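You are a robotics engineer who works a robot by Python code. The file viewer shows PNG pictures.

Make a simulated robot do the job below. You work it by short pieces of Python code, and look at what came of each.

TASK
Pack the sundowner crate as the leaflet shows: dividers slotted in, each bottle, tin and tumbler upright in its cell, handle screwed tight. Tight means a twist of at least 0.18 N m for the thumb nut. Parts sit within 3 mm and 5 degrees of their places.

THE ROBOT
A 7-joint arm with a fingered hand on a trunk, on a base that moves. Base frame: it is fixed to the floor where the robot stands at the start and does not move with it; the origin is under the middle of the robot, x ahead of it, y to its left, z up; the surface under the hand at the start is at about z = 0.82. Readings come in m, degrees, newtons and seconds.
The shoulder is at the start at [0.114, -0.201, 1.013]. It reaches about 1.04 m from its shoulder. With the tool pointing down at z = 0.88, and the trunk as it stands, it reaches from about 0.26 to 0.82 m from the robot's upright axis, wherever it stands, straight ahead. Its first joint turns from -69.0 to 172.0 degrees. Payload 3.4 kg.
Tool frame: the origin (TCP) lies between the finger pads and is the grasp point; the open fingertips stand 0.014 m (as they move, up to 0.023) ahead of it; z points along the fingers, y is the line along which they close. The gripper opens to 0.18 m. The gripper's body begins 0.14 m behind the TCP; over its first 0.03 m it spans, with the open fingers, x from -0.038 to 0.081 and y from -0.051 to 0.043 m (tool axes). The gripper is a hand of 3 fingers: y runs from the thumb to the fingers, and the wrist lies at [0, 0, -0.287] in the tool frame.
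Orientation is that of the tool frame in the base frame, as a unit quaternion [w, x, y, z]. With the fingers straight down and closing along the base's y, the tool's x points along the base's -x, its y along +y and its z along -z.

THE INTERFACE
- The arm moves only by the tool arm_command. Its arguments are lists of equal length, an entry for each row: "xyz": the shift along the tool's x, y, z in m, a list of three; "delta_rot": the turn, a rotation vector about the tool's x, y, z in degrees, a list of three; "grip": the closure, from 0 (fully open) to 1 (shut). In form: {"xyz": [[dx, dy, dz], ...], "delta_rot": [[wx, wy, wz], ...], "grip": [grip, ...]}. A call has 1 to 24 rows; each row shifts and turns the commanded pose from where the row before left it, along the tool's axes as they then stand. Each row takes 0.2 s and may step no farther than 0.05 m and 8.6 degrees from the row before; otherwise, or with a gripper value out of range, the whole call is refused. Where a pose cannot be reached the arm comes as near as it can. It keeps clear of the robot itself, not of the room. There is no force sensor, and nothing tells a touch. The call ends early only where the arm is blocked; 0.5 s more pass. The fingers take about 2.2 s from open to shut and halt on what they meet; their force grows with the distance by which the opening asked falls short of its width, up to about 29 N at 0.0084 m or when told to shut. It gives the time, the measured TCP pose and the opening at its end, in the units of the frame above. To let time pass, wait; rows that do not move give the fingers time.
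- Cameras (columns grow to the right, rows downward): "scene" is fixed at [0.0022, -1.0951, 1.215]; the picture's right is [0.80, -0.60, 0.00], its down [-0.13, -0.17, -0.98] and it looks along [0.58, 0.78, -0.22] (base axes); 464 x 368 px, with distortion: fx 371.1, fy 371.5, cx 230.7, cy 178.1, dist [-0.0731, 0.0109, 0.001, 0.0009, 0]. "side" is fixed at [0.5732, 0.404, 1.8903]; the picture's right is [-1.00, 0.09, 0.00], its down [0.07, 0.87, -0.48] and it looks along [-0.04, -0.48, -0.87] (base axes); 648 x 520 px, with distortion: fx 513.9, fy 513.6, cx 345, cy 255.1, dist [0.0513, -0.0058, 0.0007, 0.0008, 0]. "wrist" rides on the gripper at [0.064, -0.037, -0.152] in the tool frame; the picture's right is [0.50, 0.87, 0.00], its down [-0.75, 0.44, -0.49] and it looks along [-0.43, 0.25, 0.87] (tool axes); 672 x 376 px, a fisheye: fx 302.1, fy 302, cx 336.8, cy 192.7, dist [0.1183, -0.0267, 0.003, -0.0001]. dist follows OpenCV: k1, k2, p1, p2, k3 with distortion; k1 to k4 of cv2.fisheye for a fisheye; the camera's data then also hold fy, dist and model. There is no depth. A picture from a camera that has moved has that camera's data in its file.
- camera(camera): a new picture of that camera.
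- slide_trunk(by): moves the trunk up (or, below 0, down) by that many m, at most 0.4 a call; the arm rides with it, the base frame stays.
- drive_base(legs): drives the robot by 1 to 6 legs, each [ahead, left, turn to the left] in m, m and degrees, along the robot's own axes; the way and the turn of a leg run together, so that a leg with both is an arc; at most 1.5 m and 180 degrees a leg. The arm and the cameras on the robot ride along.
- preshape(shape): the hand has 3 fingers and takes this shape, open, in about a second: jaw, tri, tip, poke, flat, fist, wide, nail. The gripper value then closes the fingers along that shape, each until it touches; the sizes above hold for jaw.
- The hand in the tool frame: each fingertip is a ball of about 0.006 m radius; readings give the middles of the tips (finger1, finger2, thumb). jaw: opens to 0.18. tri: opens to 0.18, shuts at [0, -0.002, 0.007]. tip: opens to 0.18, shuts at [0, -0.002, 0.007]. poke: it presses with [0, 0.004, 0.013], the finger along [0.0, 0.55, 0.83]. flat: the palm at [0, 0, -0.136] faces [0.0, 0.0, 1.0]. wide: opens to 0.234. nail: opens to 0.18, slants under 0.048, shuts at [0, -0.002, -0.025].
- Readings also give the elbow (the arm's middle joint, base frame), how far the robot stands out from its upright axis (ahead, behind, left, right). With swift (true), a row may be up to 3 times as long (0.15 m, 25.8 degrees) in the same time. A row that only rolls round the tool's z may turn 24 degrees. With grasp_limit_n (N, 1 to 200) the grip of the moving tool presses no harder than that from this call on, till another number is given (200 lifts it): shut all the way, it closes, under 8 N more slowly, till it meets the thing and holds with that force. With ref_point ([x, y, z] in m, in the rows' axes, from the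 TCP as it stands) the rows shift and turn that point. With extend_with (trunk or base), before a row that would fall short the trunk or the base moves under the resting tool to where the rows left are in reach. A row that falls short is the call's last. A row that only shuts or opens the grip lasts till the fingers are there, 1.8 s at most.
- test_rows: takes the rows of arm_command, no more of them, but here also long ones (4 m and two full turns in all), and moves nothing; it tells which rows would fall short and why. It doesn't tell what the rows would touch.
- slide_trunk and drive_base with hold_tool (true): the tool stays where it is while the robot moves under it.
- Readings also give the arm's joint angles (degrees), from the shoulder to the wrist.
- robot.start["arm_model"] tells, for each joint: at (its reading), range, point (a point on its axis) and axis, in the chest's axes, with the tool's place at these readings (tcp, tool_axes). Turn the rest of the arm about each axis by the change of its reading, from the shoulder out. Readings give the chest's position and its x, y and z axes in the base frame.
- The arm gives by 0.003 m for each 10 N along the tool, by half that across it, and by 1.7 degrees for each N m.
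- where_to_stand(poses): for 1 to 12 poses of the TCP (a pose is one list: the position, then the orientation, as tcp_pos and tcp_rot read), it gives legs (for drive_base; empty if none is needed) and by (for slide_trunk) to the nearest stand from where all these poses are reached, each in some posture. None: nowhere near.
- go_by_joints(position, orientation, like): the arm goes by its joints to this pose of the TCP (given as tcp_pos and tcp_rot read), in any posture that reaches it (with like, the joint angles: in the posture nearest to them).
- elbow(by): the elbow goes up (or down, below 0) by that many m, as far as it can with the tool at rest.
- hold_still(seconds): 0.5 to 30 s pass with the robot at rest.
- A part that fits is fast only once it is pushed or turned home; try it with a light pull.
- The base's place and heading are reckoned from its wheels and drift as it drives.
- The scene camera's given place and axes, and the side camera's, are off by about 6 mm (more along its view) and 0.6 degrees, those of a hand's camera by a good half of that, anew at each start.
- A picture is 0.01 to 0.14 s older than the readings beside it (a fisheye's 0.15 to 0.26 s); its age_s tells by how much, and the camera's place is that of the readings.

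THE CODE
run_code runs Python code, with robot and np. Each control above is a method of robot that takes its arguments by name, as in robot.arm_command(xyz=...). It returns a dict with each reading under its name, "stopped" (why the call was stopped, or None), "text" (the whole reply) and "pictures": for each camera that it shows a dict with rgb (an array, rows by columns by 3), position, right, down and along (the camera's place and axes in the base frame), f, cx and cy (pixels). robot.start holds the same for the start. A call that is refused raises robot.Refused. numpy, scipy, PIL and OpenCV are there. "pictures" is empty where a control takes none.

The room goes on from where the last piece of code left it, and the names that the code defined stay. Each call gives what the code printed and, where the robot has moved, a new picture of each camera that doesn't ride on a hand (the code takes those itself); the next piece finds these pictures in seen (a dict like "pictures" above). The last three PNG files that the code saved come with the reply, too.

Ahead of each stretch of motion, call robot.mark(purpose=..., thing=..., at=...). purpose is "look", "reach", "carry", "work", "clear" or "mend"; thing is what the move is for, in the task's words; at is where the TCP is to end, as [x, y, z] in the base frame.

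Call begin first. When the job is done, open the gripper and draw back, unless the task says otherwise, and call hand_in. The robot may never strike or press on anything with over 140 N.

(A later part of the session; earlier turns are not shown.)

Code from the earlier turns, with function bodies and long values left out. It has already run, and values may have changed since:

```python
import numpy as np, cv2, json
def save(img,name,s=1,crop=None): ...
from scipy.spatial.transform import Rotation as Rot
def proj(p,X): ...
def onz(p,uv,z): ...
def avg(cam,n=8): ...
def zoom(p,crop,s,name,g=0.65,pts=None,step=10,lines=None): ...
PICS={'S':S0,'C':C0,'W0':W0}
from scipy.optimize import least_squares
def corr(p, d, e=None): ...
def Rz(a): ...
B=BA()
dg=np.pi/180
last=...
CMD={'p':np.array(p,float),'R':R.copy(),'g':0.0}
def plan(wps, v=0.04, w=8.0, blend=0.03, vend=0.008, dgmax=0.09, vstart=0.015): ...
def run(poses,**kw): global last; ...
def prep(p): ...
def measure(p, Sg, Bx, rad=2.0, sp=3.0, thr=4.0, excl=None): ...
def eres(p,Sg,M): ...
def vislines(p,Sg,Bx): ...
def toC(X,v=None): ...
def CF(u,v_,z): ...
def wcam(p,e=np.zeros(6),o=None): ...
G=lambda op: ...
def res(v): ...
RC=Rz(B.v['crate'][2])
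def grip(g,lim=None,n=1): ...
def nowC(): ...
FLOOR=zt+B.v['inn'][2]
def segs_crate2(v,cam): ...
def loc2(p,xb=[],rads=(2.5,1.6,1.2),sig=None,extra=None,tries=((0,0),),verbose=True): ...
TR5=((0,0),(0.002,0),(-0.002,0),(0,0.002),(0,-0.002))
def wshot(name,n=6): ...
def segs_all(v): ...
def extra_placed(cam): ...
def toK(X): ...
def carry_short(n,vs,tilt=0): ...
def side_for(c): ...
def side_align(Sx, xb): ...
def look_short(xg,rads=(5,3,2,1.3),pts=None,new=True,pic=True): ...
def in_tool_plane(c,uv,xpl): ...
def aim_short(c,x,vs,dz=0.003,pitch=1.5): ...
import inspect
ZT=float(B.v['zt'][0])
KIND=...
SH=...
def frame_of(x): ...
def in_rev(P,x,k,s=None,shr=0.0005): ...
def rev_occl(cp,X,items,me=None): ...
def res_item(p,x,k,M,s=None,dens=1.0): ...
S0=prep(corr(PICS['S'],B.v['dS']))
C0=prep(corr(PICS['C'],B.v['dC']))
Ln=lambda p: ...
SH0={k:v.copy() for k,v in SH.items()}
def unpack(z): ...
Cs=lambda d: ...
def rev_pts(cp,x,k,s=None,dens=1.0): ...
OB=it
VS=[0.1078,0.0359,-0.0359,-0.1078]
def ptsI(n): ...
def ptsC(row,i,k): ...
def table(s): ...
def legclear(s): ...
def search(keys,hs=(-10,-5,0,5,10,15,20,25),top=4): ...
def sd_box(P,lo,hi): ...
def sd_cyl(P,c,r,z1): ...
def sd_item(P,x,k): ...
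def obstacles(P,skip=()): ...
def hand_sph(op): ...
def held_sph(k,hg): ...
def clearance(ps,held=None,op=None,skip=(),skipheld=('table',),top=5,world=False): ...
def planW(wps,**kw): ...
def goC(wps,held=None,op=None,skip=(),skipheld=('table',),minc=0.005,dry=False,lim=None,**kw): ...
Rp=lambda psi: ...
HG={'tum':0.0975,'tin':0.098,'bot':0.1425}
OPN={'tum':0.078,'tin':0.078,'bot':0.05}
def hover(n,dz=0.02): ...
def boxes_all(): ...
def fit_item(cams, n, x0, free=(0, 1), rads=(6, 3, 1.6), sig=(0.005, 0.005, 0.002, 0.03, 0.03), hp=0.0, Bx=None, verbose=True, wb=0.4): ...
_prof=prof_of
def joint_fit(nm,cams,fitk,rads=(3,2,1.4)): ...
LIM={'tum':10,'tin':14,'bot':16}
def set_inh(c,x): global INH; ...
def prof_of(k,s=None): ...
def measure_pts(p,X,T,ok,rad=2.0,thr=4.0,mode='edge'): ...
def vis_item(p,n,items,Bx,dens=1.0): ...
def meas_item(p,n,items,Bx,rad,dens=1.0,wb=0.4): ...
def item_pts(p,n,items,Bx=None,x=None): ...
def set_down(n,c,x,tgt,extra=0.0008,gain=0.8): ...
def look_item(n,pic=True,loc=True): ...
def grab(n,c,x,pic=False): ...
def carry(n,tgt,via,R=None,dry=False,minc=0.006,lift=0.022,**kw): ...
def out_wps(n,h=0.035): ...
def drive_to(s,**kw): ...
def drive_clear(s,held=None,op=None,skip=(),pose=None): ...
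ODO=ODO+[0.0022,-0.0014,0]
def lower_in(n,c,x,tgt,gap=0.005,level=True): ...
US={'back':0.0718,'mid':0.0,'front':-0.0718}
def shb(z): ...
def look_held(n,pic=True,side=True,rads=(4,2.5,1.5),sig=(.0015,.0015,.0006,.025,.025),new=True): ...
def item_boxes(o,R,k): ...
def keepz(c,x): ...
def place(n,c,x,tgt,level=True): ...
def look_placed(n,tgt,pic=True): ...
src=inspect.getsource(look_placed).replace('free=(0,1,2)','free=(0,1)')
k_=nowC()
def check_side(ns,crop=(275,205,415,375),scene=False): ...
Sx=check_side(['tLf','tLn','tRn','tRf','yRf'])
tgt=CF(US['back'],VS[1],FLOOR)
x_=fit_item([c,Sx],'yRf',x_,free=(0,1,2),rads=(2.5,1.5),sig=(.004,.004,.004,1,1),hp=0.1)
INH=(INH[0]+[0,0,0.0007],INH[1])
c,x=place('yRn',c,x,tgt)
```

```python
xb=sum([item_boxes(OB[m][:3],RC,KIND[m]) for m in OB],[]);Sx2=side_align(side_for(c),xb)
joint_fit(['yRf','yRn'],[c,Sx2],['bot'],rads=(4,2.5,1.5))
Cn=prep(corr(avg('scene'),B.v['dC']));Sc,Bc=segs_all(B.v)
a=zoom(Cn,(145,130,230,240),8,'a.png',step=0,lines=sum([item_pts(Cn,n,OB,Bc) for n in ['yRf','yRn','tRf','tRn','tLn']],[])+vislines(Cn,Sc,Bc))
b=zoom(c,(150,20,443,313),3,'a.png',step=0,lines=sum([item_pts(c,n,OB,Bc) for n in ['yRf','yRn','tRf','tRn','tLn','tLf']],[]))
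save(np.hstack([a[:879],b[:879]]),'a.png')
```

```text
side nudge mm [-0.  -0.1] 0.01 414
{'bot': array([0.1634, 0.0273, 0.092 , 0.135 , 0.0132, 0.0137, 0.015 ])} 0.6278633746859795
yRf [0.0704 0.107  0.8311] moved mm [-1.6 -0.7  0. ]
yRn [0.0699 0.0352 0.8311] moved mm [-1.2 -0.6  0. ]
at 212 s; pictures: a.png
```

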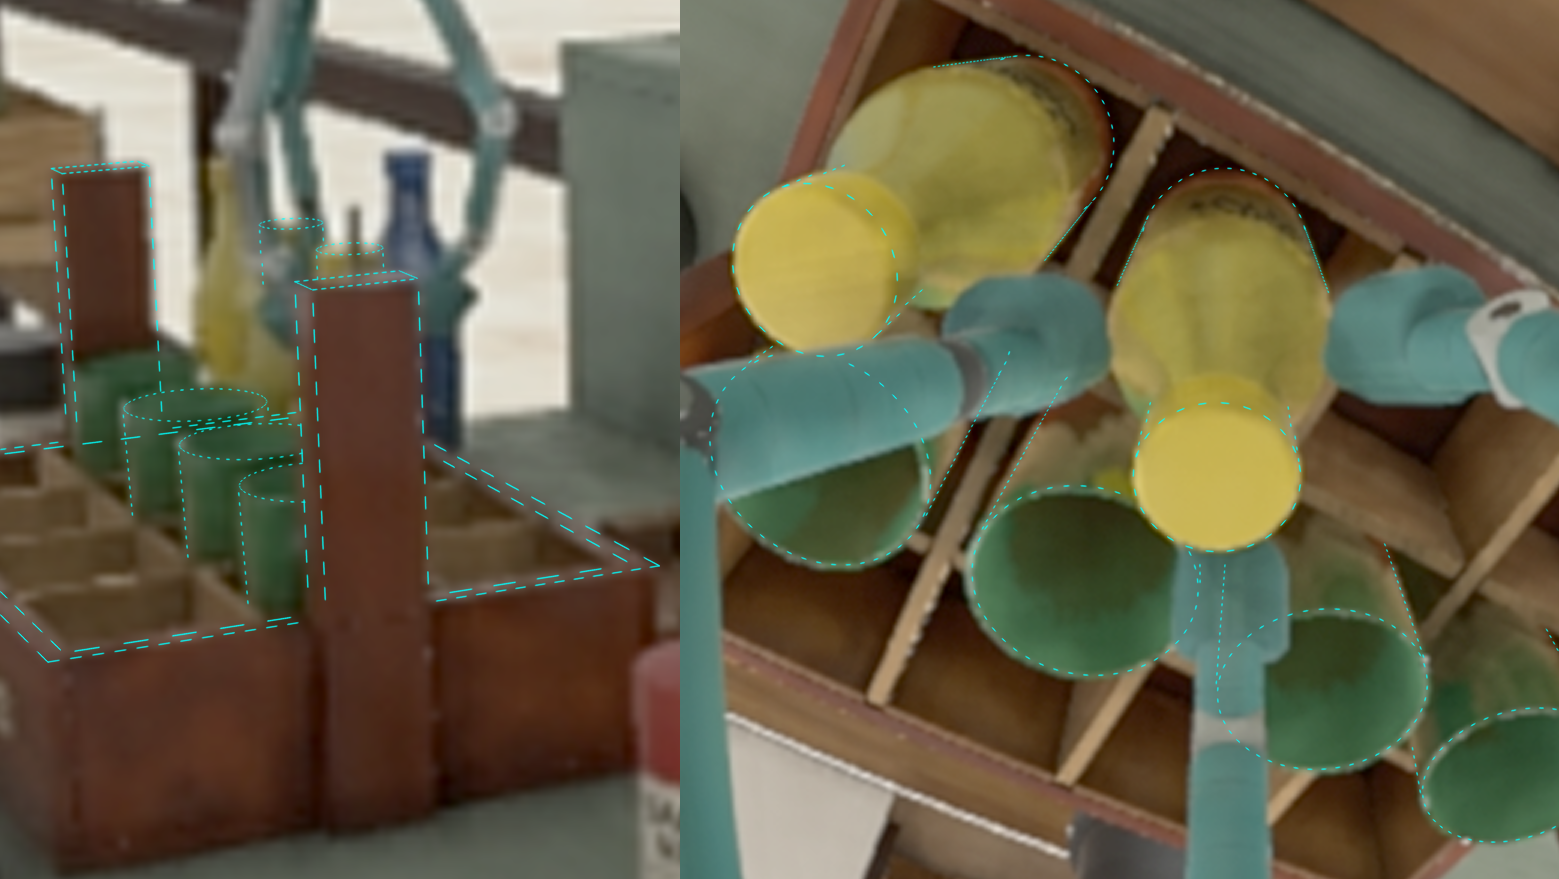

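```python
SH['bot']=np.array([0.1634,0.0272,0.092,0.135,0.0119,0.0137,0.013,0.005]);SH0['bot']=SH['bot'].copy()
def prof_of(k,s=None):
    s=SH[k] if s is None else s
    if k=='tum': return [(0,s[1]),(s[0],s[2])],[(s[0],s[3],'rim'),(0,s[1],'base'),(s[4],s[5],'ring')],[(0,0.08,0.97)]
    if k=='tin': return _prof(k,s)
    return [(0,s[1]),(s[2],s[1]),((s[2]+s[3])/2,(s[1]+s[4])/2+0.002),(s[3],s[4]),(s[0]-s[6],s[4]),(s[0]-s[6]+1e-4,s[5]),(s[0],s[5])],[(s[0],s[5],'top'),(s[7],s[1],'base')],[(0,0.15,0.92),(5,0.2,0.8)]
src=inspect.getsource(joint_fit).replace("'bot':[.005,.003,.001,.001,.003,.003,.001]","'bot':[.005,.003,.001,.001,.003,.003,.001,.006]").replace("wb=0.5","wb=0.8");exec(src)
joint_fit(['yRf','yRn'],[c,Sx2],['bot'],rads=(3,2,1.5))
b=zoom(c,(150,20,443,250),4,'a.png',step=0,lines=sum([item_pts(c,n,OB,Bc) for n in ['yRf','yRn']],[]))
zoom(Sx2,(280,255,360,365),9,'b.png',step=0,lines=sum([item_pts(Sx2,n,OB,Bc) for n in ['yRf','yRn']],[]))
for n in ['yL','brL','blue']:fit_item([Sx2],n,OB[n],free=(0,1),rads=(2,1.5))
```

```text
{'bot': array([0.1633, 0.0273, 0.092 , 0.135 , 0.0119, 0.0137, 0.013 , 0.0071])} 0.6585652715020042
yRf [0.0704 0.107  0.8311] moved mm [-0.  0.  0.]
yRn [0.0698 0.0352 0.8311] moved mm [-0.  0.  0.]
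yL [(87, np.float64(0.41))] base [0.1301 0.3541 0.8224] axis [0. 0.]
brL [(82, np.float64(0.55))] base [-0.1439  0.3373  0.8224] axis [0. 0.]
blue [(86, np.float64(0.35))] base [0.2218 0.3448 0.8224] axis [0. 0.]
at 212 s; pictures: a.png, b.png
```

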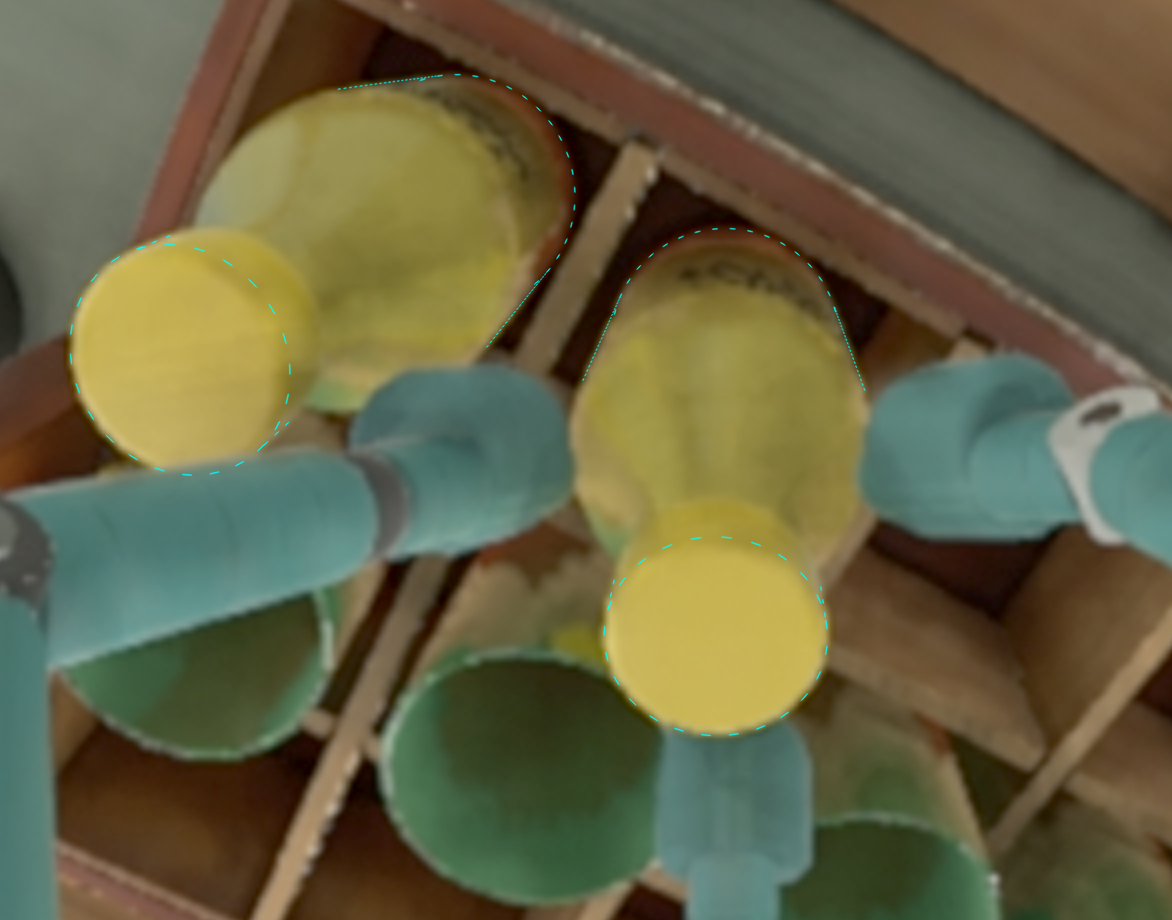

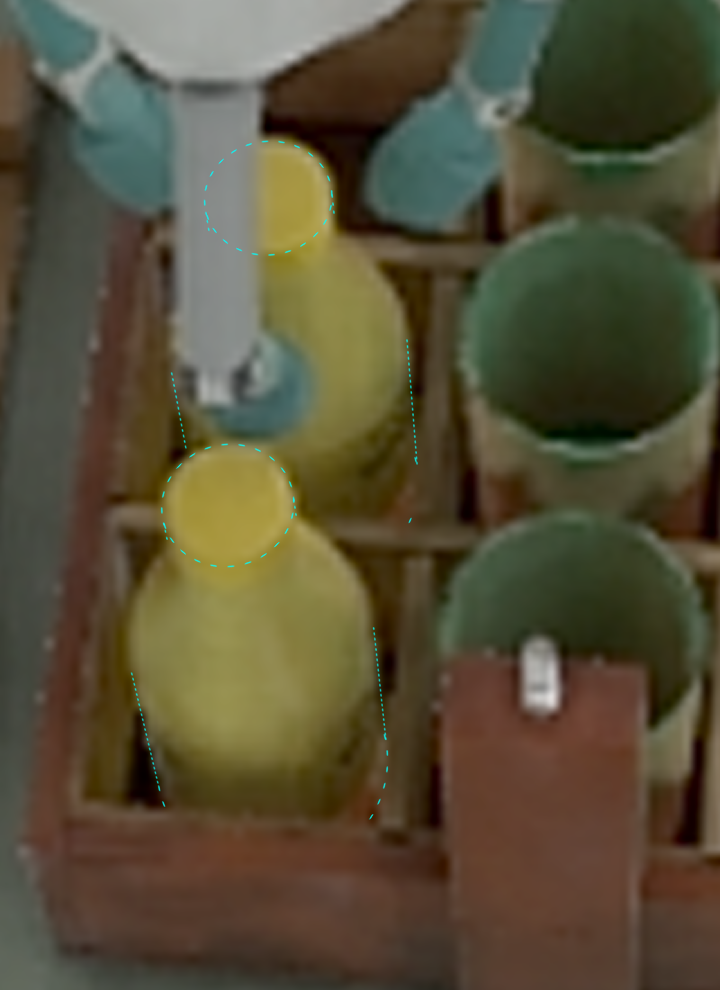

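```python
zoom(S0,(110,0,290,130),7,'a.png',step=10);zoom(C0,(340,30,464,290),4,'b.png',step=10)
print(toC(onz(S0,(208.5,72),1.034)),toC(onz(S0,(130,70),1.034)),toC(onz(C0,(369,167),1.034)))
print(toC(OB['brR'][:3]))
```

```text
[ 0.3586 -0.4614  1.034 ] [ 0.5409 -0.4516  1.034 ] [ 0.3364 -0.484   1.034 ]
[ 0.2887 -0.5971  0.8224]
at 212 s; pictures: a.png, b.png
```

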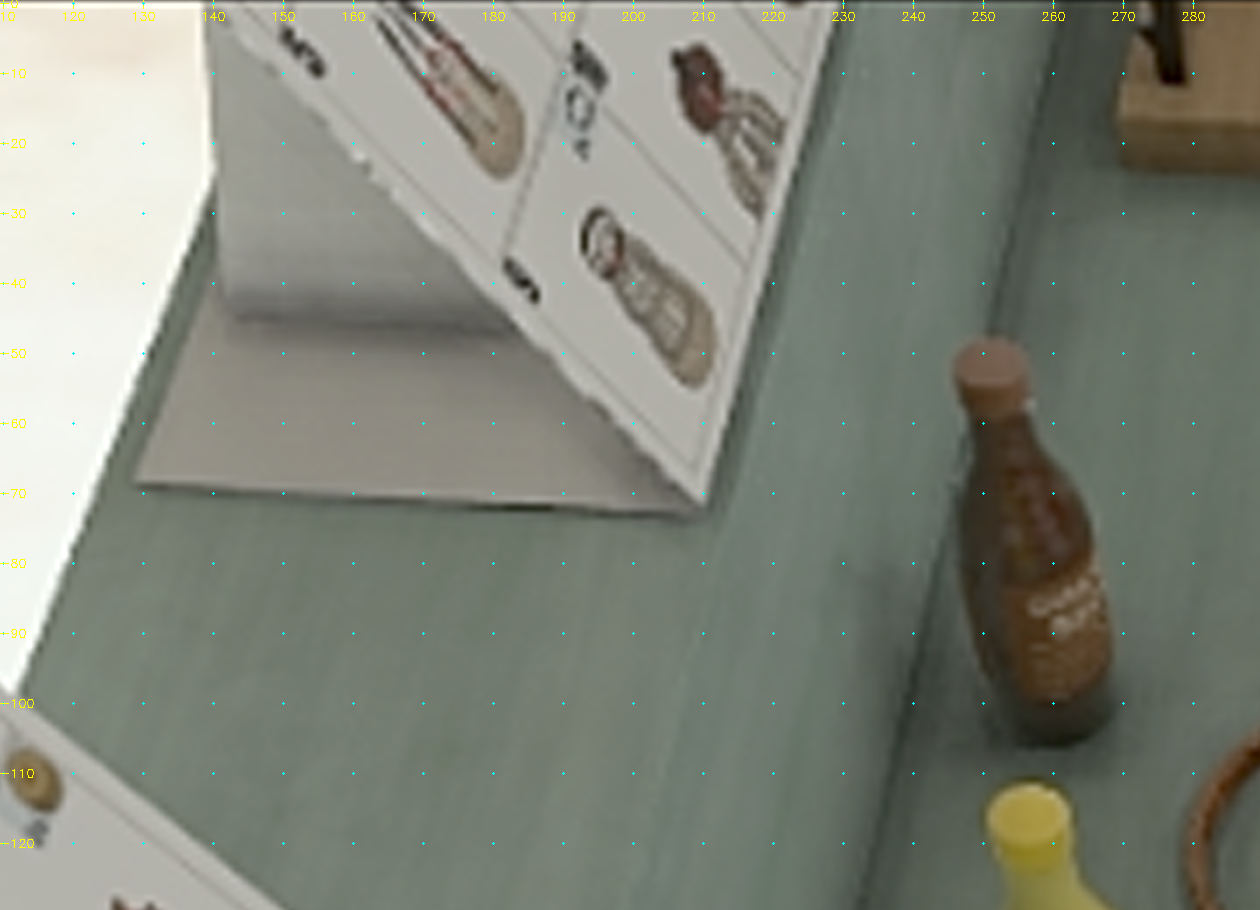

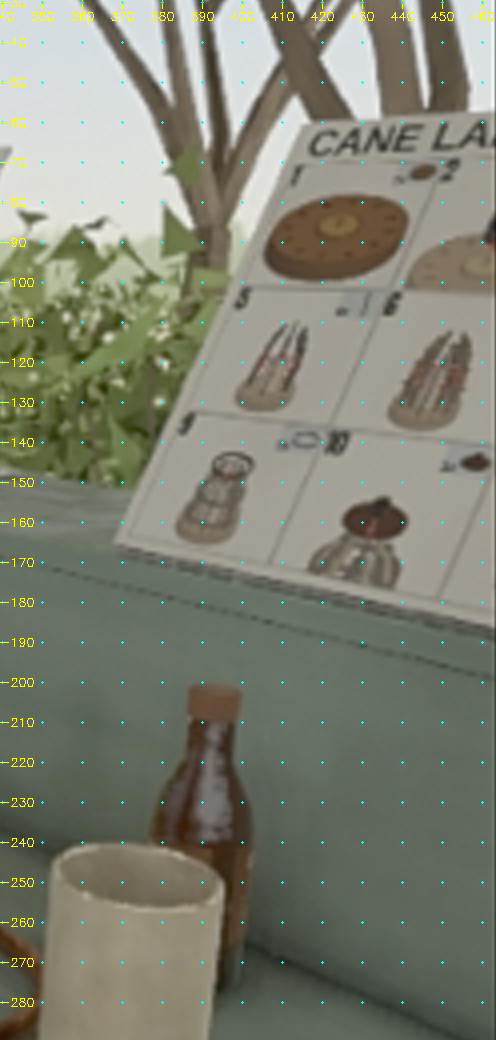

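```python
robot.mark(purpose='reach',thing='bottle',at=[float(a) for a in np.r_[OB['brR'][:2],0.971]])
k_=nowC();OPN['bot']=0.047
goC([(CF(k_[0],k_[1]+0.001,k_[2]+0.04),None,None,0.014),(CF(0.085,0.0,1.05),Rp(-100)),(CF(0.16,-0.22,1.065),Rp(-160)),(CF(0.235,-0.48,1.065),Rp(-228)),(hover('brR',0.05)-RC[:,0]*0.008,Rp(-240),G(0.047),0.03),(hover('brR')-RC[:,0]*0.002,None,None,0.012)],vstart=0.006,minc=0.003,dgmax=0.05,w=8.4)
c,x=look_item('brR',loc=False)
```

```text
27 rows; clearance mm: [('hand-yRn', 8, 'row1'), ('hand-yRf', 10, 'row0'), ('hand-brR', 23, 'row26'), ('hand-leaflet', 27, 'row26'), ('hand-wall', 30, 'row26')]
t 215.6 tcp [0.6634, -0.3857, 1.0644] err mm [-0.1 -0.6 -0.6] deg [ 0.02  0.32 -0.17] open 0.0459 q [127.0, 39.4, -123.5, 83.0, -63.4, 84.0, 41.4] stopped None
t 218.7 tcp [0.7199, -0.712, 1.0192] err mm [ 0.4 -3.6  0.5] deg [-0.27  0.18  0.13] open 0.0473 q [116.3, 52.5, -123.0, 46.9, -70.8, 89.4, 59.5] stopped None
brR [(161, np.float64(0.35))] base [ 0.2904 -0.5956  0.8196] axis [0. 0.]
shift from earlier estimate mm [ 1.7  1.5 -2.8] tcp rel mm [ -4.1  -1.9 200. ]
at 219 s; pictures: scene, side, a.png
```

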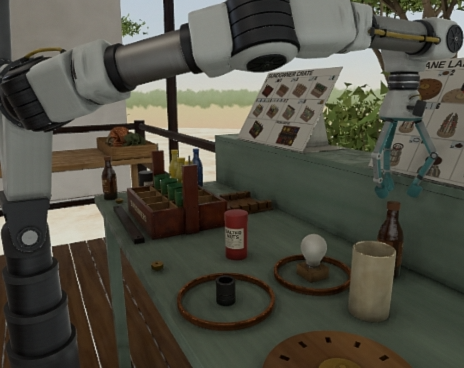

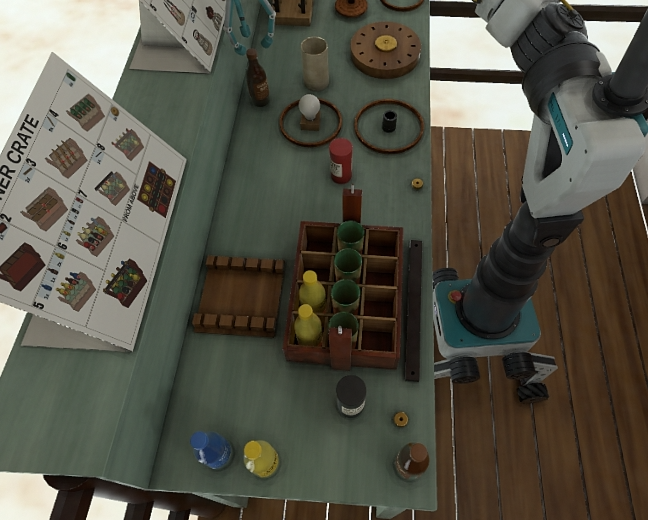

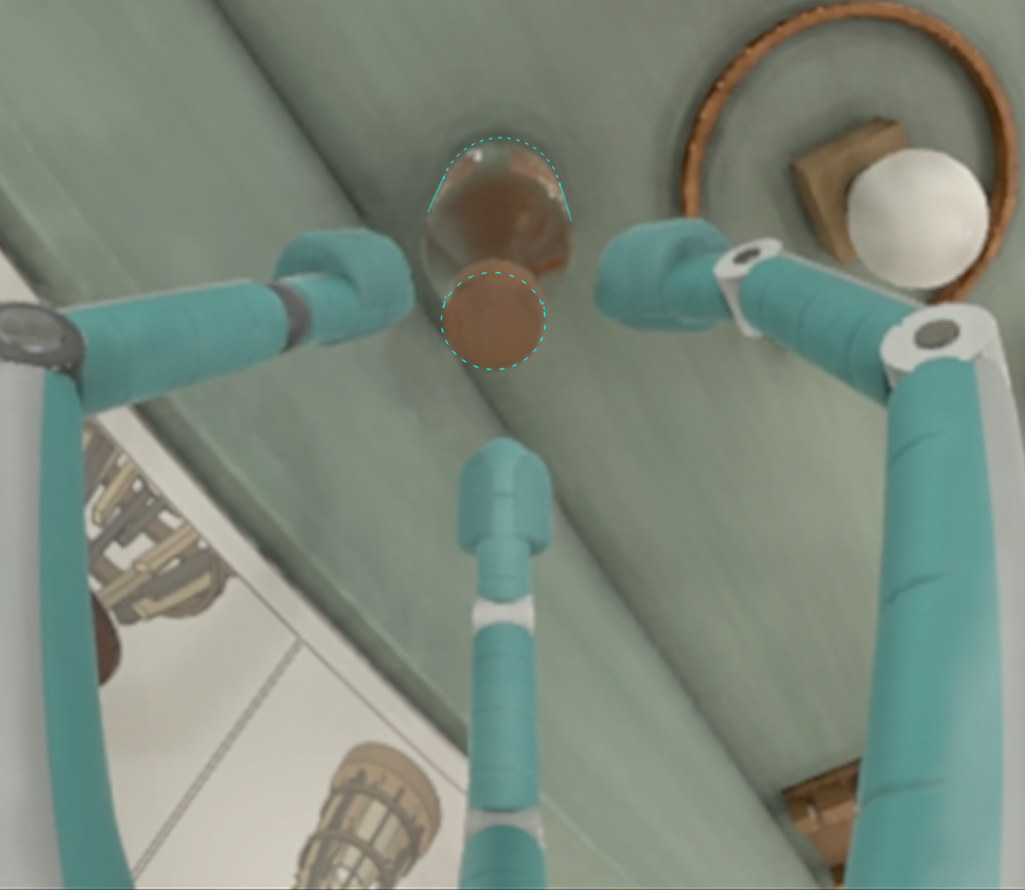

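```python
Sx=check_side(['yRf','yRn'])
x0=OB['brR'].copy();x0[2]=ZT-0.0005;x=fit_item([c],'brR',x0,free=(0,1),sig=(.004,.004,.0006,1,1),hp=0.1)
def grab(n,c,x,pic=False):
    k=KIND[n];d=np.r_[x[:2],ZT]+[0,0,HG[k]+0.0062]-np.r_[c['tcp'][:2],0.5*(last['tcp_pos'][2]+CMD['p'][2])];dv=Rz(-ODO[2])@d;print('step mm',(RC.T@d*1e3).round(1))
    assert np.hypot(*d[:2])<0.012 and -0.065<d[2]<-0.02
    ps=plan([(CMD['p']+dv*[1,1,0.4],),(CMD['p']+dv,)],v=0.014,vstart=0.008,vend=0.005,blend=0.008);assert clearance(ps,skip=(n,),top=3)>0.004;run(ps);z1=last['tcp_pos'][2]
    grip(1.0,lim=LIM[k]);tp=np.array(last['fingertips']);print('tip radii',np.hypot(tp[:,0],tp[:,1]).round(4));hz=(z1+last['tcp_pos'][2]+CMD['p'][2])/3-ZT+0.0005
    c2=prep(wcam(wshot('W15')));x0=np.r_[c2['tcp']+c2['R'][:,2]*hz,0,0]
    x2=fit_item([c2],n,x0,free=(0,1,3,4),rads=(4,2.5,1.5),sig=(.002,.002,.001,.01,.01),hp=HG[k]);set_inh(c2,x2);print('in hand',(INH[0]*1e3).round(1))
    if pic:zoom(c2,(130,20,540,376),2.5,'a.png',step=0,lines=item_pts(c2,n,OB,None,x2))
    return c2,x2
def look_held(n,pic=True,side=True,rads=(4,2.5,1.5),sig=(.0015,.0015,.002,.025,.025),new=True):
    k=KIND[n];Wn=wshot('W16') if new else PICS['W16'];c0=wcam(Wn);o=c0['tcp']+c0['R']@INH[0];Rr=c0['R']@INH[1]
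    xb=item_boxes(o,Rr,k)+sum([item_boxes(OB[m][:3],RC,KIND[m]) for m in OB if m!=n],[])
    c=loc2(Wn,xb,tries=TR5,extra=extra_placed);a=(c['R']@INH[1])[:,2];x0=np.r_[c['tcp']+c['R']@INH[0],-a[1],a[0]]
    x=fit_item([c],n,x0,free=(0,1,3,4),rads=rads,sig=sig,hp=HG[k]);xf=fit_item([c],n,x,free=(0,1,2,3,4),rads=(2,1.5),sig=sig,hp=HG[k],verbose=False);print('  height if free, mm',round((xf[2]-x[2])*1e3,1))
    if side:
        Sx=side_align(side_for(c),xb);x=fit_item([c,Sx],n,x,free=(0,1,3,4),rads=(2,1.5),sig=sig,hp=HG[k])
    print('tcp',toC(c['tcp']).round(4),'in hand',(c['R'].T@(x[:3]-c['tcp'])*1e3).round(1),'was',(INH[0]*1e3).round(1))
    if pic:
        Sc,Bc=segs_all(B.v);a=zoom(c,(180,0,490,310),3,'a.png',step=0,lines=item_pts(c,n,OB,Bc,x)+vislines(c,Sc,Bc+xb))
        if side:
            u_,v_=proj(Sx,x[:3]+[0,0,0.07])[0];cr=(int(u_)-55,int(v_)-50,int(u_)+55,int(v_)+43);b=zoom(Sx,cr,5,'a.png',step=0,lines=item_pts(Sx,n,OB,Bc,x));b2=zoom(Sx,cr,5,'a.png',step=0);save(np.hstack([a,np.vstack([b,b2])]),'a.png')
    return c,x
c,x=grab('brR',c,x,pic=True)
```

```text
side nudge mm [ 0.  -0.1] 0.01 529
yRf [(83, np.float64(0.26))] base [0.0706 0.1065 0.8311] axis [0. 0.]
yRn [(66, np.float64(0.38))] base [0.0695 0.0344 0.8311] axis [0. 0.]
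brR [(157, np.float64(0.47))] base [ 0.2901 -0.5961  0.8219] axis [0. 0.]
step mm [  3.7   1.4 -47.4]
4 rows; clearance mm: [('hand-leaflet', 9, 'row3'), ('hand-wall', 11, 'row3'), ('hand-beige', 99, 'row3')]
t 220.1 tcp [0.7251, -0.7093, 0.9709] err mm [ 1.7 -1.7 -0.5] deg [-0.27  0.18  0.13] open 0.0473 q [111.6, 52.8, -122.4, 47.5, -70.6, 85.0, 60.0] stopped None
t 221.8 tcp [0.7248, -0.7095, 0.9708] err mm [ 1.4 -1.9 -0.6] deg [-0.27  0.18  0.13] open 0.021 q [111.6, 52.8, -122.4, 47.5, -70.6, 85.0, 60.0] stopped None
tip radii [0.0153 0.0161 0.0154]
brR [(135, np.float64(0.41))] base [ 0.2918 -0.5961  0.8237] axis [-0.29 -0.7 ]
in hand [ -1.2   1.2 149.1]
at 222 s; pictures: scene, side, b.png, a.png
```

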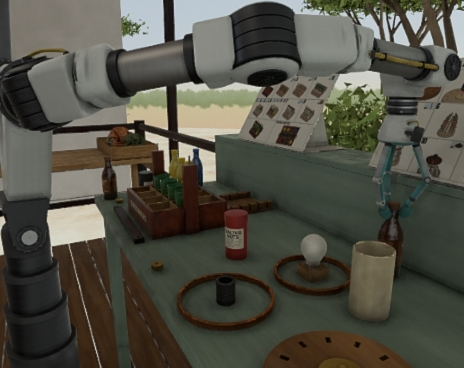

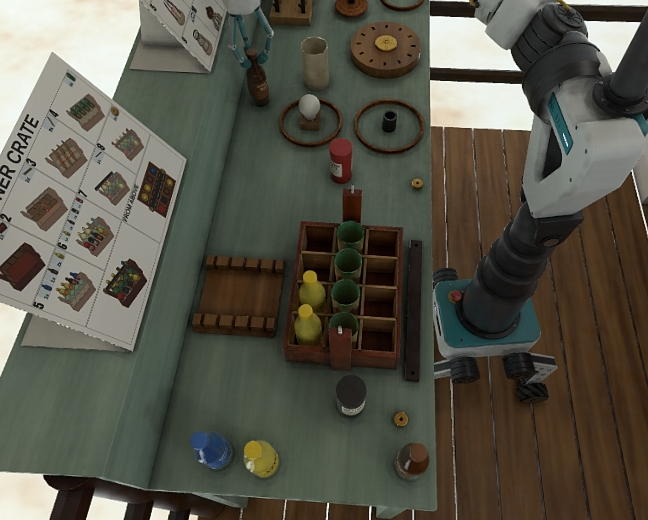

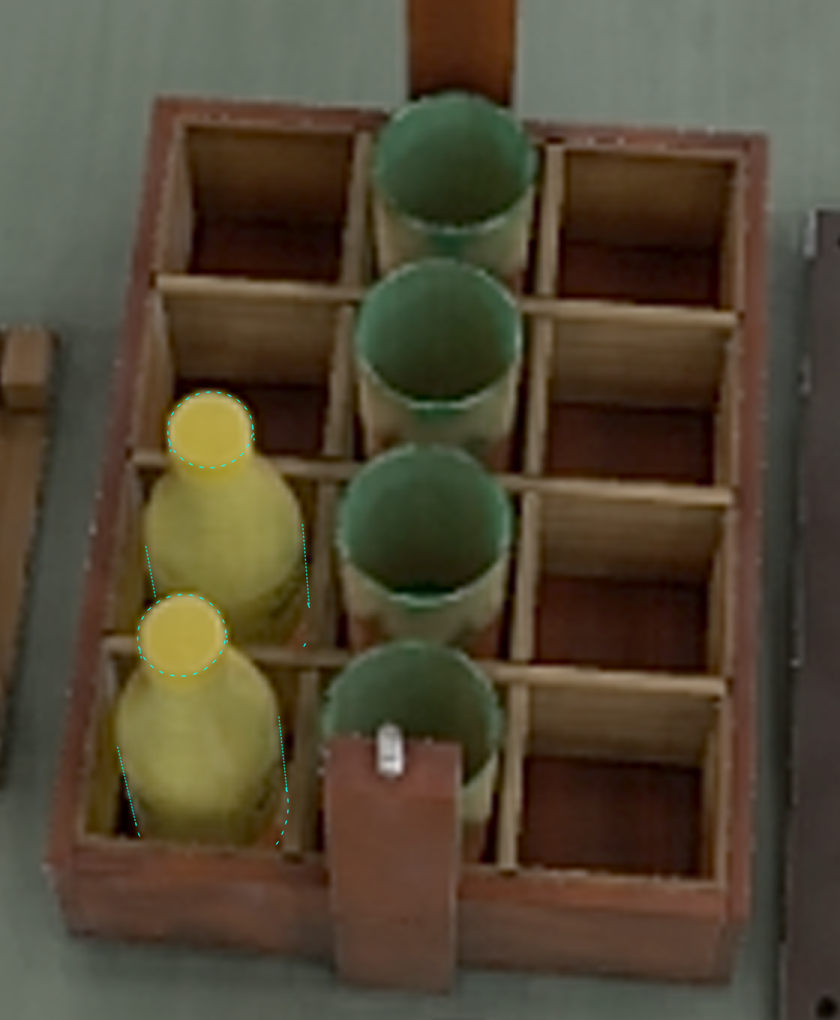

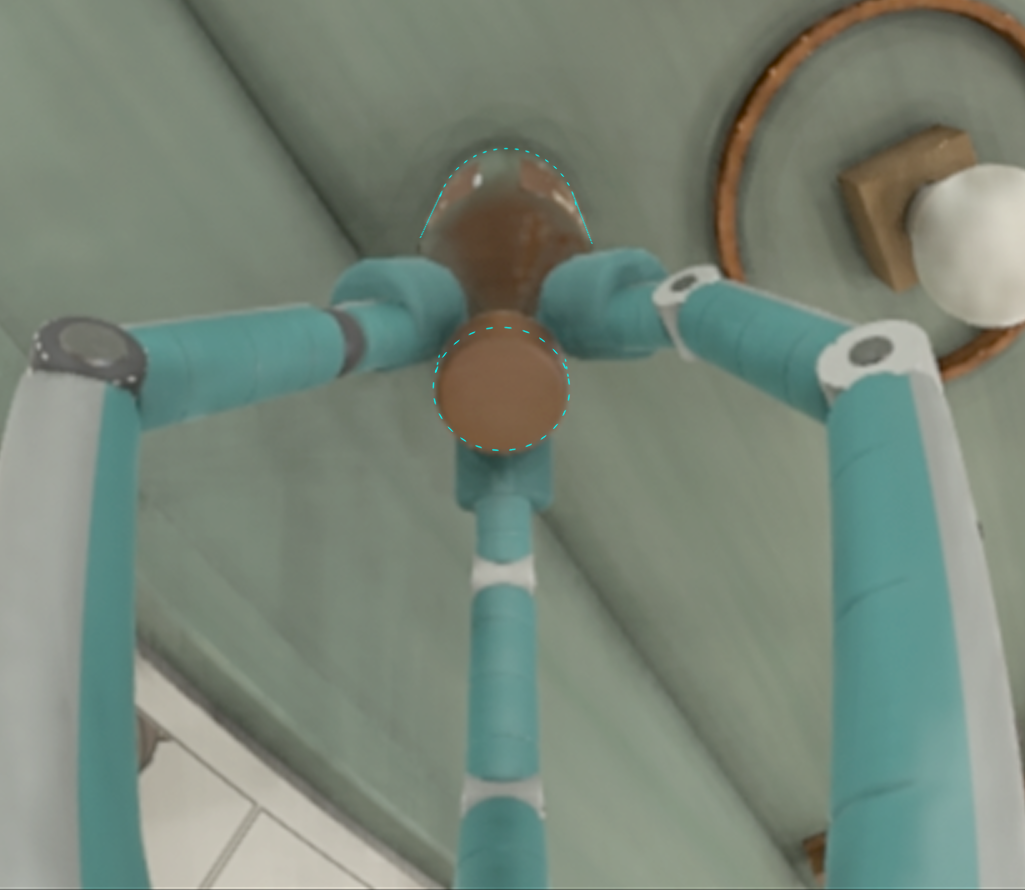

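```python
def meas_item(p,n,items,Bx,rad,dens=1.0,wb=0.4):
    X,T,tag,ok=vis_item(p,n,items,Bx,dens)
    M=np.concatenate([measure_pts(p,X,T,ok&(tag!='rim')&(tag!='ring'),rad),measure_pts(p,X,T,ok&(tag=='rim'),rad,mode='light'),measure_pts(p,X,T,ok&(tag=='ring'),rad,mode='dark')])
    I=M[:,0].astype(int);M[tag[I]=='base',5]*=wb
    if KIND[n]=='bot' and len(M):
        o,R=frame_of(items[n]);nr=np.cross(T[I],R[:,2]);face=((p['position']-X[I])*nr).sum(1)>0.004;M[(tag[I]=='top')&face,5]*=0.25
    return M
x=fit_item([c],'brR',x,free=(0,1,3,4),rads=(4,3,2,1.5),sig=(.002,.002,.001,.02,.02),hp=HG['bot']);set_inh(c,x);print(INH[0])
tgt=CF(US['back'],VS[2],FLOOR);k_=nowC()
carry('brR',tgt,[(CF(k_[0]-0.012,k_[1]+0.004,1.05),None,None,0.025),(CF(0.235,-0.48,1.078),Rp(-228)),(CF(0.15,-0.24,1.08),Rp(-180)),(CF(0.095,-0.09,1.078),Rp(-155)),(CF(0.075,-0.04,1.073),Rp(-150),None,0.02)])
c,x=look_held('brR')
OB['brR']=x.copy()
for n in ['yRn','yRf']:fit_item([c],n,OB[n],free=(0,1),rads=(4,2.5,1.5),sig=(.004,.004,.0005,1,1),hp=0.1)
```

```text
brR [(133, np.float64(0.4))] base [ 0.2919 -0.596   0.8237] axis [-0.4 -0.8]
[-0.0013  0.0013  0.1491]
23 rows; clearance mm: [('load-crate', 11, 'row22'), ('hand-leaflet', 14, 'row0'), ('hand-wall', 15, 'row0'), ('load-tRn', 15, 'row22'), ('load-yRn', 17, 'row22')]
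t 226.9 tcp [0.598, -0.1199, 1.0578] err mm [ 0.1  0.  -1.1] deg [-0.16 -0.03  0.06] open 0.0211 q [116.5, 14.2, -104.1, 82.1, -66.7, 85.8, 43.5] stopped None
loc n 608 score 400 rms 0.38 e(crate) mm [ 2.3 -3.   1.5] deg [-0.02  0.05  0.1 ]
brR [(140, np.float64(0.25))] base [ 0.0742 -0.0354  0.9106] axis [-0.89 -1.02]
  height if free, mm 0.4
side nudge mm [ 0.  -0.1] 0.01 446
brR [(139, np.float64(0.24)), (53, np.float64(0.42))] base [ 0.074  -0.0353  0.9106] axis [-0.89 -1.02]
tcp [ 0.0728 -0.0377  1.0597] in hand [ -1.5  -2.3 149.1] was [ -1.3   1.3 149.1]
yRn [(68, np.float64(0.2))] base [0.0699 0.0354 0.8311] axis [0. 0.]
yRf [(43, np.float64(0.31))] base [0.0702 0.1062 0.8311] axis [0. 0.]
at 227 s; pictures: scene, side, a.png
```

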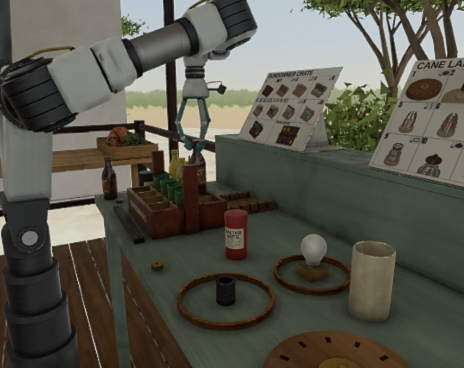

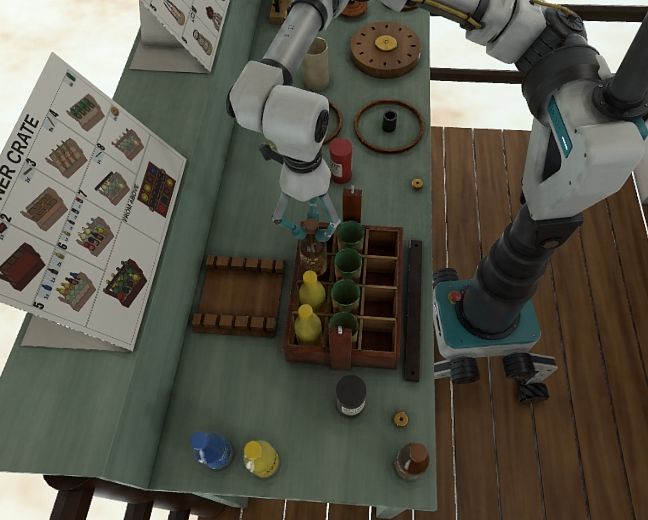

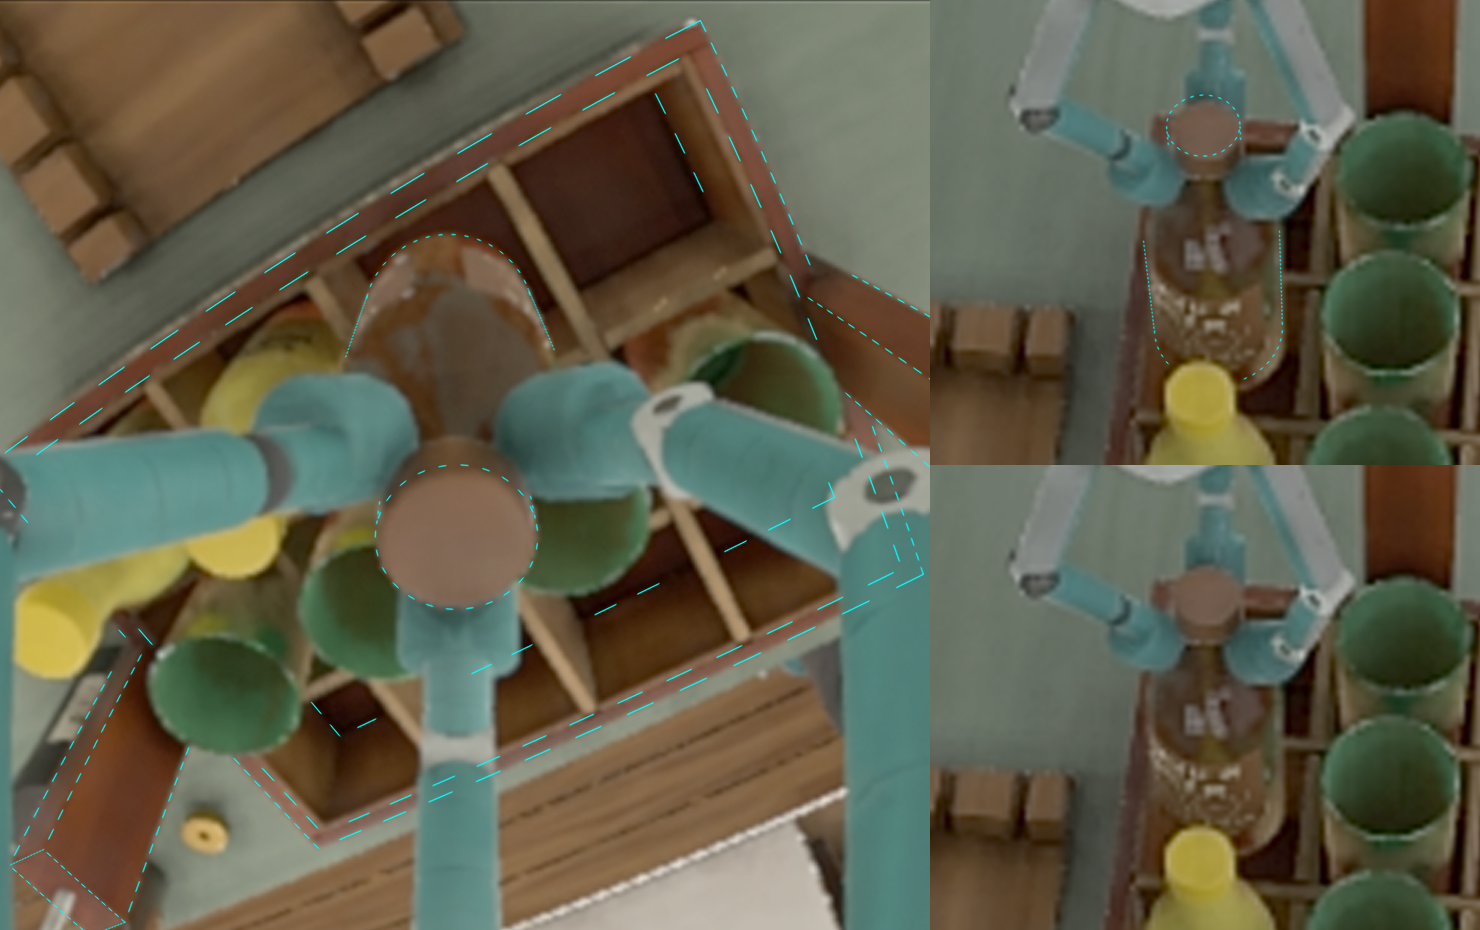

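```python
xb=sum([item_boxes(*(frame_of(OB[m])),KIND[m]) for m in OB],[]);Sx=side_align(side_for(c),xb)
xs=fit_item([Sx],'brR',x,free=(0,1),rads=(3,2,1.5),sig=(.004,.004,.001,.03,.03),hp=0.1)
xs=fit_item([Sx],'brR',x,free=(0,1,3,4),rads=(3,2,1.5),sig=(.004,.004,.001,.03,.03),hp=0.1)
Cn=prep(corr(avg('scene'),B.v['dC']))
a=zoom(Sx,(290,210,340,290),11,'a.png',step=0,lines=item_pts(Sx,'brR',OB,None,x),g=0.55);a2=zoom(Sx,(290,210,340,290),11,'a.png',step=0,g=0.55)
b=zoom(c,(285,65,375,212),6,'a.png',step=0,lines=item_pts(c,'brR',OB,None,x),g=0.6)
save(np.hstack([a,a2,b[:880]]),'a.png')
```

```text
side nudge mm [ 0.  -0.1] 0.01 442
brR [(57, np.float64(0.29))] base [ 0.0723 -0.0297  0.9106] axis [-0.89 -1.02]
brR [(58, np.float64(0.28))] base [ 0.0725 -0.0293  0.9106] axis [-1.14 -1.31]
at 227 s; pictures: a.png
```

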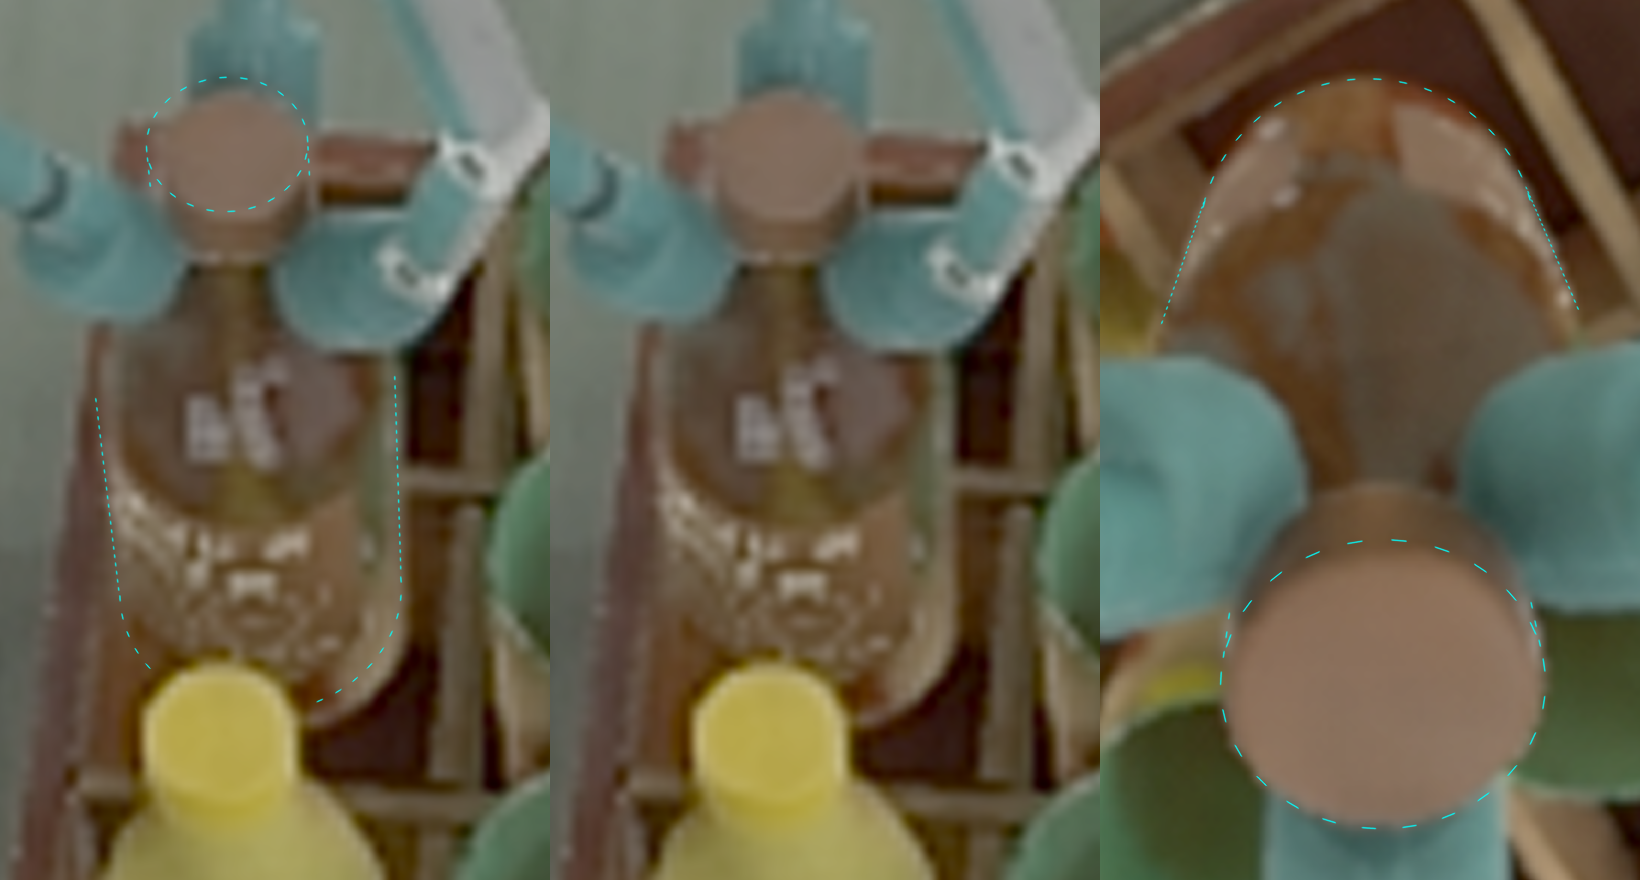

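```python
ETYP=np.array([0.0001,-0.0004,0.0])
def joint_held(n,Wn,c,Sx,x,xb,placed=False,others=()):
    k=KIND[n];Bx=boxes_all();e=c['e'].copy();o,R=frame_of(x);h=np.r_[c['R'].T@(o-c['tcp']),0,0];Rh=c['R'].T@R;h0=h.copy()
    e0=np.r_[(np.array(last['tcp_pos'])-Wn['tcp'])*0.5+RC@ETYP,0,0,0];se=np.r_[0.001,0.001,0.0008,np.array([.13,.13,.13])*dg]
    def mk(z):
        cc=wcam(Wn,z[:6])
        if placed:return cc,np.r_[z[6:8],x[2],0,0]
        a=(Rot.from_rotvec([z[9],z[10],0]).as_matrix()@cc['R']@Rh)[:,2];return cc,np.r_[cc['tcp']+cc['R']@z[6:9],-a[1],a[0]]
    z=np.r_[e,x[:2]] if placed else np.r_[e,h]
    for rad in(2.0,1.4,1.2):
        cc,xx=mk(z);it={**OB,n:xx};Sg=segs_crate2(B.v,cc['position'])+extra_placed(cc['position']);M=measure(cc,Sg,Bx+xb,1.2)
        Mw=meas_item(cc,n,it,Bx,rad,dens=2);Ms=meas_item(Sx,n,it,Bx,rad*0.7+0.3);Mo=[(m,meas_item(cc,m,it,Bx,1.3)) for m in others]
        def f(z):
            cc,xx=mk(z);pr=[] if placed else [(z[8]-INH[0][2])/0.0008,(z[6]-h0[0])/0.004,(z[7]-h0[1])/0.004,z[9]/0.03,z[10]/0.03]
            sl=lambda r,s:np.sign(r)*np.sqrt(2*(np.sqrt(1+(r/0.5)**2)-1))*0.5/s
            return np.r_[sl(eres(cc,Sg,M),1.8),sl(res_item(cc,xx,k,Mw,dens=2),1.5),sl(res_item(Sx,xx,k,Ms),0.7),(z[:6]-e0)/se,pr]
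        r=least_squares(f,z,x_scale=0.002);z=r.x
    cc,xx=mk(z);cc['e']=z[:6];cc['M']=M
    print('joint: e',(RC.T@z[:3]*1e3).round(1),(RC.T@z[3:6]/dg).round(2),'base',toC(xx[:3]).round(4),'axis',(RC.T@frame_of(xx)[1][:,2]/dg)[:2].round(2),'rms',[round(float(a.std()),2) for a in(eres(cc,Sg,M),res_item(cc,xx,k,Mw,dens=2),res_item(Sx,xx,k,Ms))],'n',len(M),len(Mw),len(Ms))
    return cc,xx
def held_pic(n,c,Sx,x,xb):
    Sc,Bc=segs_all(B.v);a=zoom(c,(200,0,470,310),3,'a.png',step=0,lines=item_pts(c,n,OB,Bc,x)+vislines(c,Sc,Bc+xb))
    u_,v_=proj(Sx,x[:3]+[0,0,0.08])[0];cr=(int(u_)-24,int(v_)-47,int(u_)+24,int(v_)+46);b=zoom(Sx,cr,10,'a.png',step=0,lines=item_pts(Sx,n,OB,Bc,x));b2=zoom(Sx,cr,10,'a.png',step=0);save(np.hstack([a,b,b2]),'a.png')
def look_held(n,pic=True,side=True,rads=(4,2.5,1.5),sig=(.0015,.0015,.002,.025,.025),new=True):
    k=KIND[n];Wn=wshot('W16') if new else PICS['W16'];c0=wcam(Wn);o=c0['tcp']+c0['R']@INH[0];Rr=c0['R']@INH[1]
    xb=item_boxes(o,Rr,k)+sum([item_boxes(OB[m][:3],RC,KIND[m]) for m in OB if m!=n],[])
    c=loc2(Wn,xb,tries=TR5,extra=extra_placed);a=(c['R']@INH[1])[:,2];x0=np.r_[c['tcp']+c['R']@INH[0],-a[1],a[0]]
    x=fit_item([c],n,x0,free=(0,1,3,4),rads=rads,sig=sig,hp=HG[k]);xf=fit_item([c],n,x,free=(0,1,2,3,4),rads=(2,1.5),sig=sig,hp=HG[k],verbose=False)
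    Sx=side_align(side_for(c),xb);c,x=joint_held(n,Wn,c,Sx,x,xb)
    print('tcp',toC(c['tcp']).round(4),'in hand',(c['R'].T@(x[:3]-c['tcp'])*1e3).round(1),'was',(INH[0]*1e3).round(1),'height if free',round((xf[2]-x0[2])*1e3,1))
    if pic:held_pic(n,c,Sx,x,xb)
    return c,x
def look_placed(n,tgt,pic=True):
    k=KIND[n];OB[n]=np.r_[tgt,0,0];Wn=wshot('W17');xb=sum([item_boxes(OB[m][:3],RC,KIND[m]) for m in OB],[])
    c=loc2(Wn,xb,tries=TR5,extra=extra_placed);x=fit_item([c],n,OB[n],free=(0,1),rads=(6,4,2.5,1.5),sig=(.004,.004,.0005,1,1),hp=0.1)
    Sx=side_align(side_for(c),xb);c,x=joint_held(n,Wn,c,Sx,x,xb,placed=True)
    print('off centre mm',(RC.T@(x[:3]-tgt)*1e3).round(1),'tcp rel',(RC.T@(c['tcp']-x[:3])*1e3).round(1));OB[n][:2]=x[:2]
    if pic:held_pic(n,c,Sx,x,xb)
    return c,x
c,x=look_held('brR',new=False)
```

```text
loc n 608 score 400 rms 0.38 e(crate) mm [ 2.3 -3.   1.5] deg [-0.02  0.05  0.1 ]
brR [(140, np.float64(0.25))] base [ 0.0742 -0.0354  0.9106] axis [-0.89 -1.02]
side nudge mm [ 0.  -0.1] 0.01 445
joint: e [ 1.8 -3.1  1.1] [0.01 0.01 0.07] base [ 0.0736 -0.0353  0.9099] axis [-1.02 -1.01] rms [0.41, 0.28, 0.4] n 617 136 56
tcp [ 0.0723 -0.0379  1.0592] in hand [ -1.6  -2.3 149.3] was [ -1.3   1.3 149.1] height if free 0.4
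at 227 s; pictures: a.png
```

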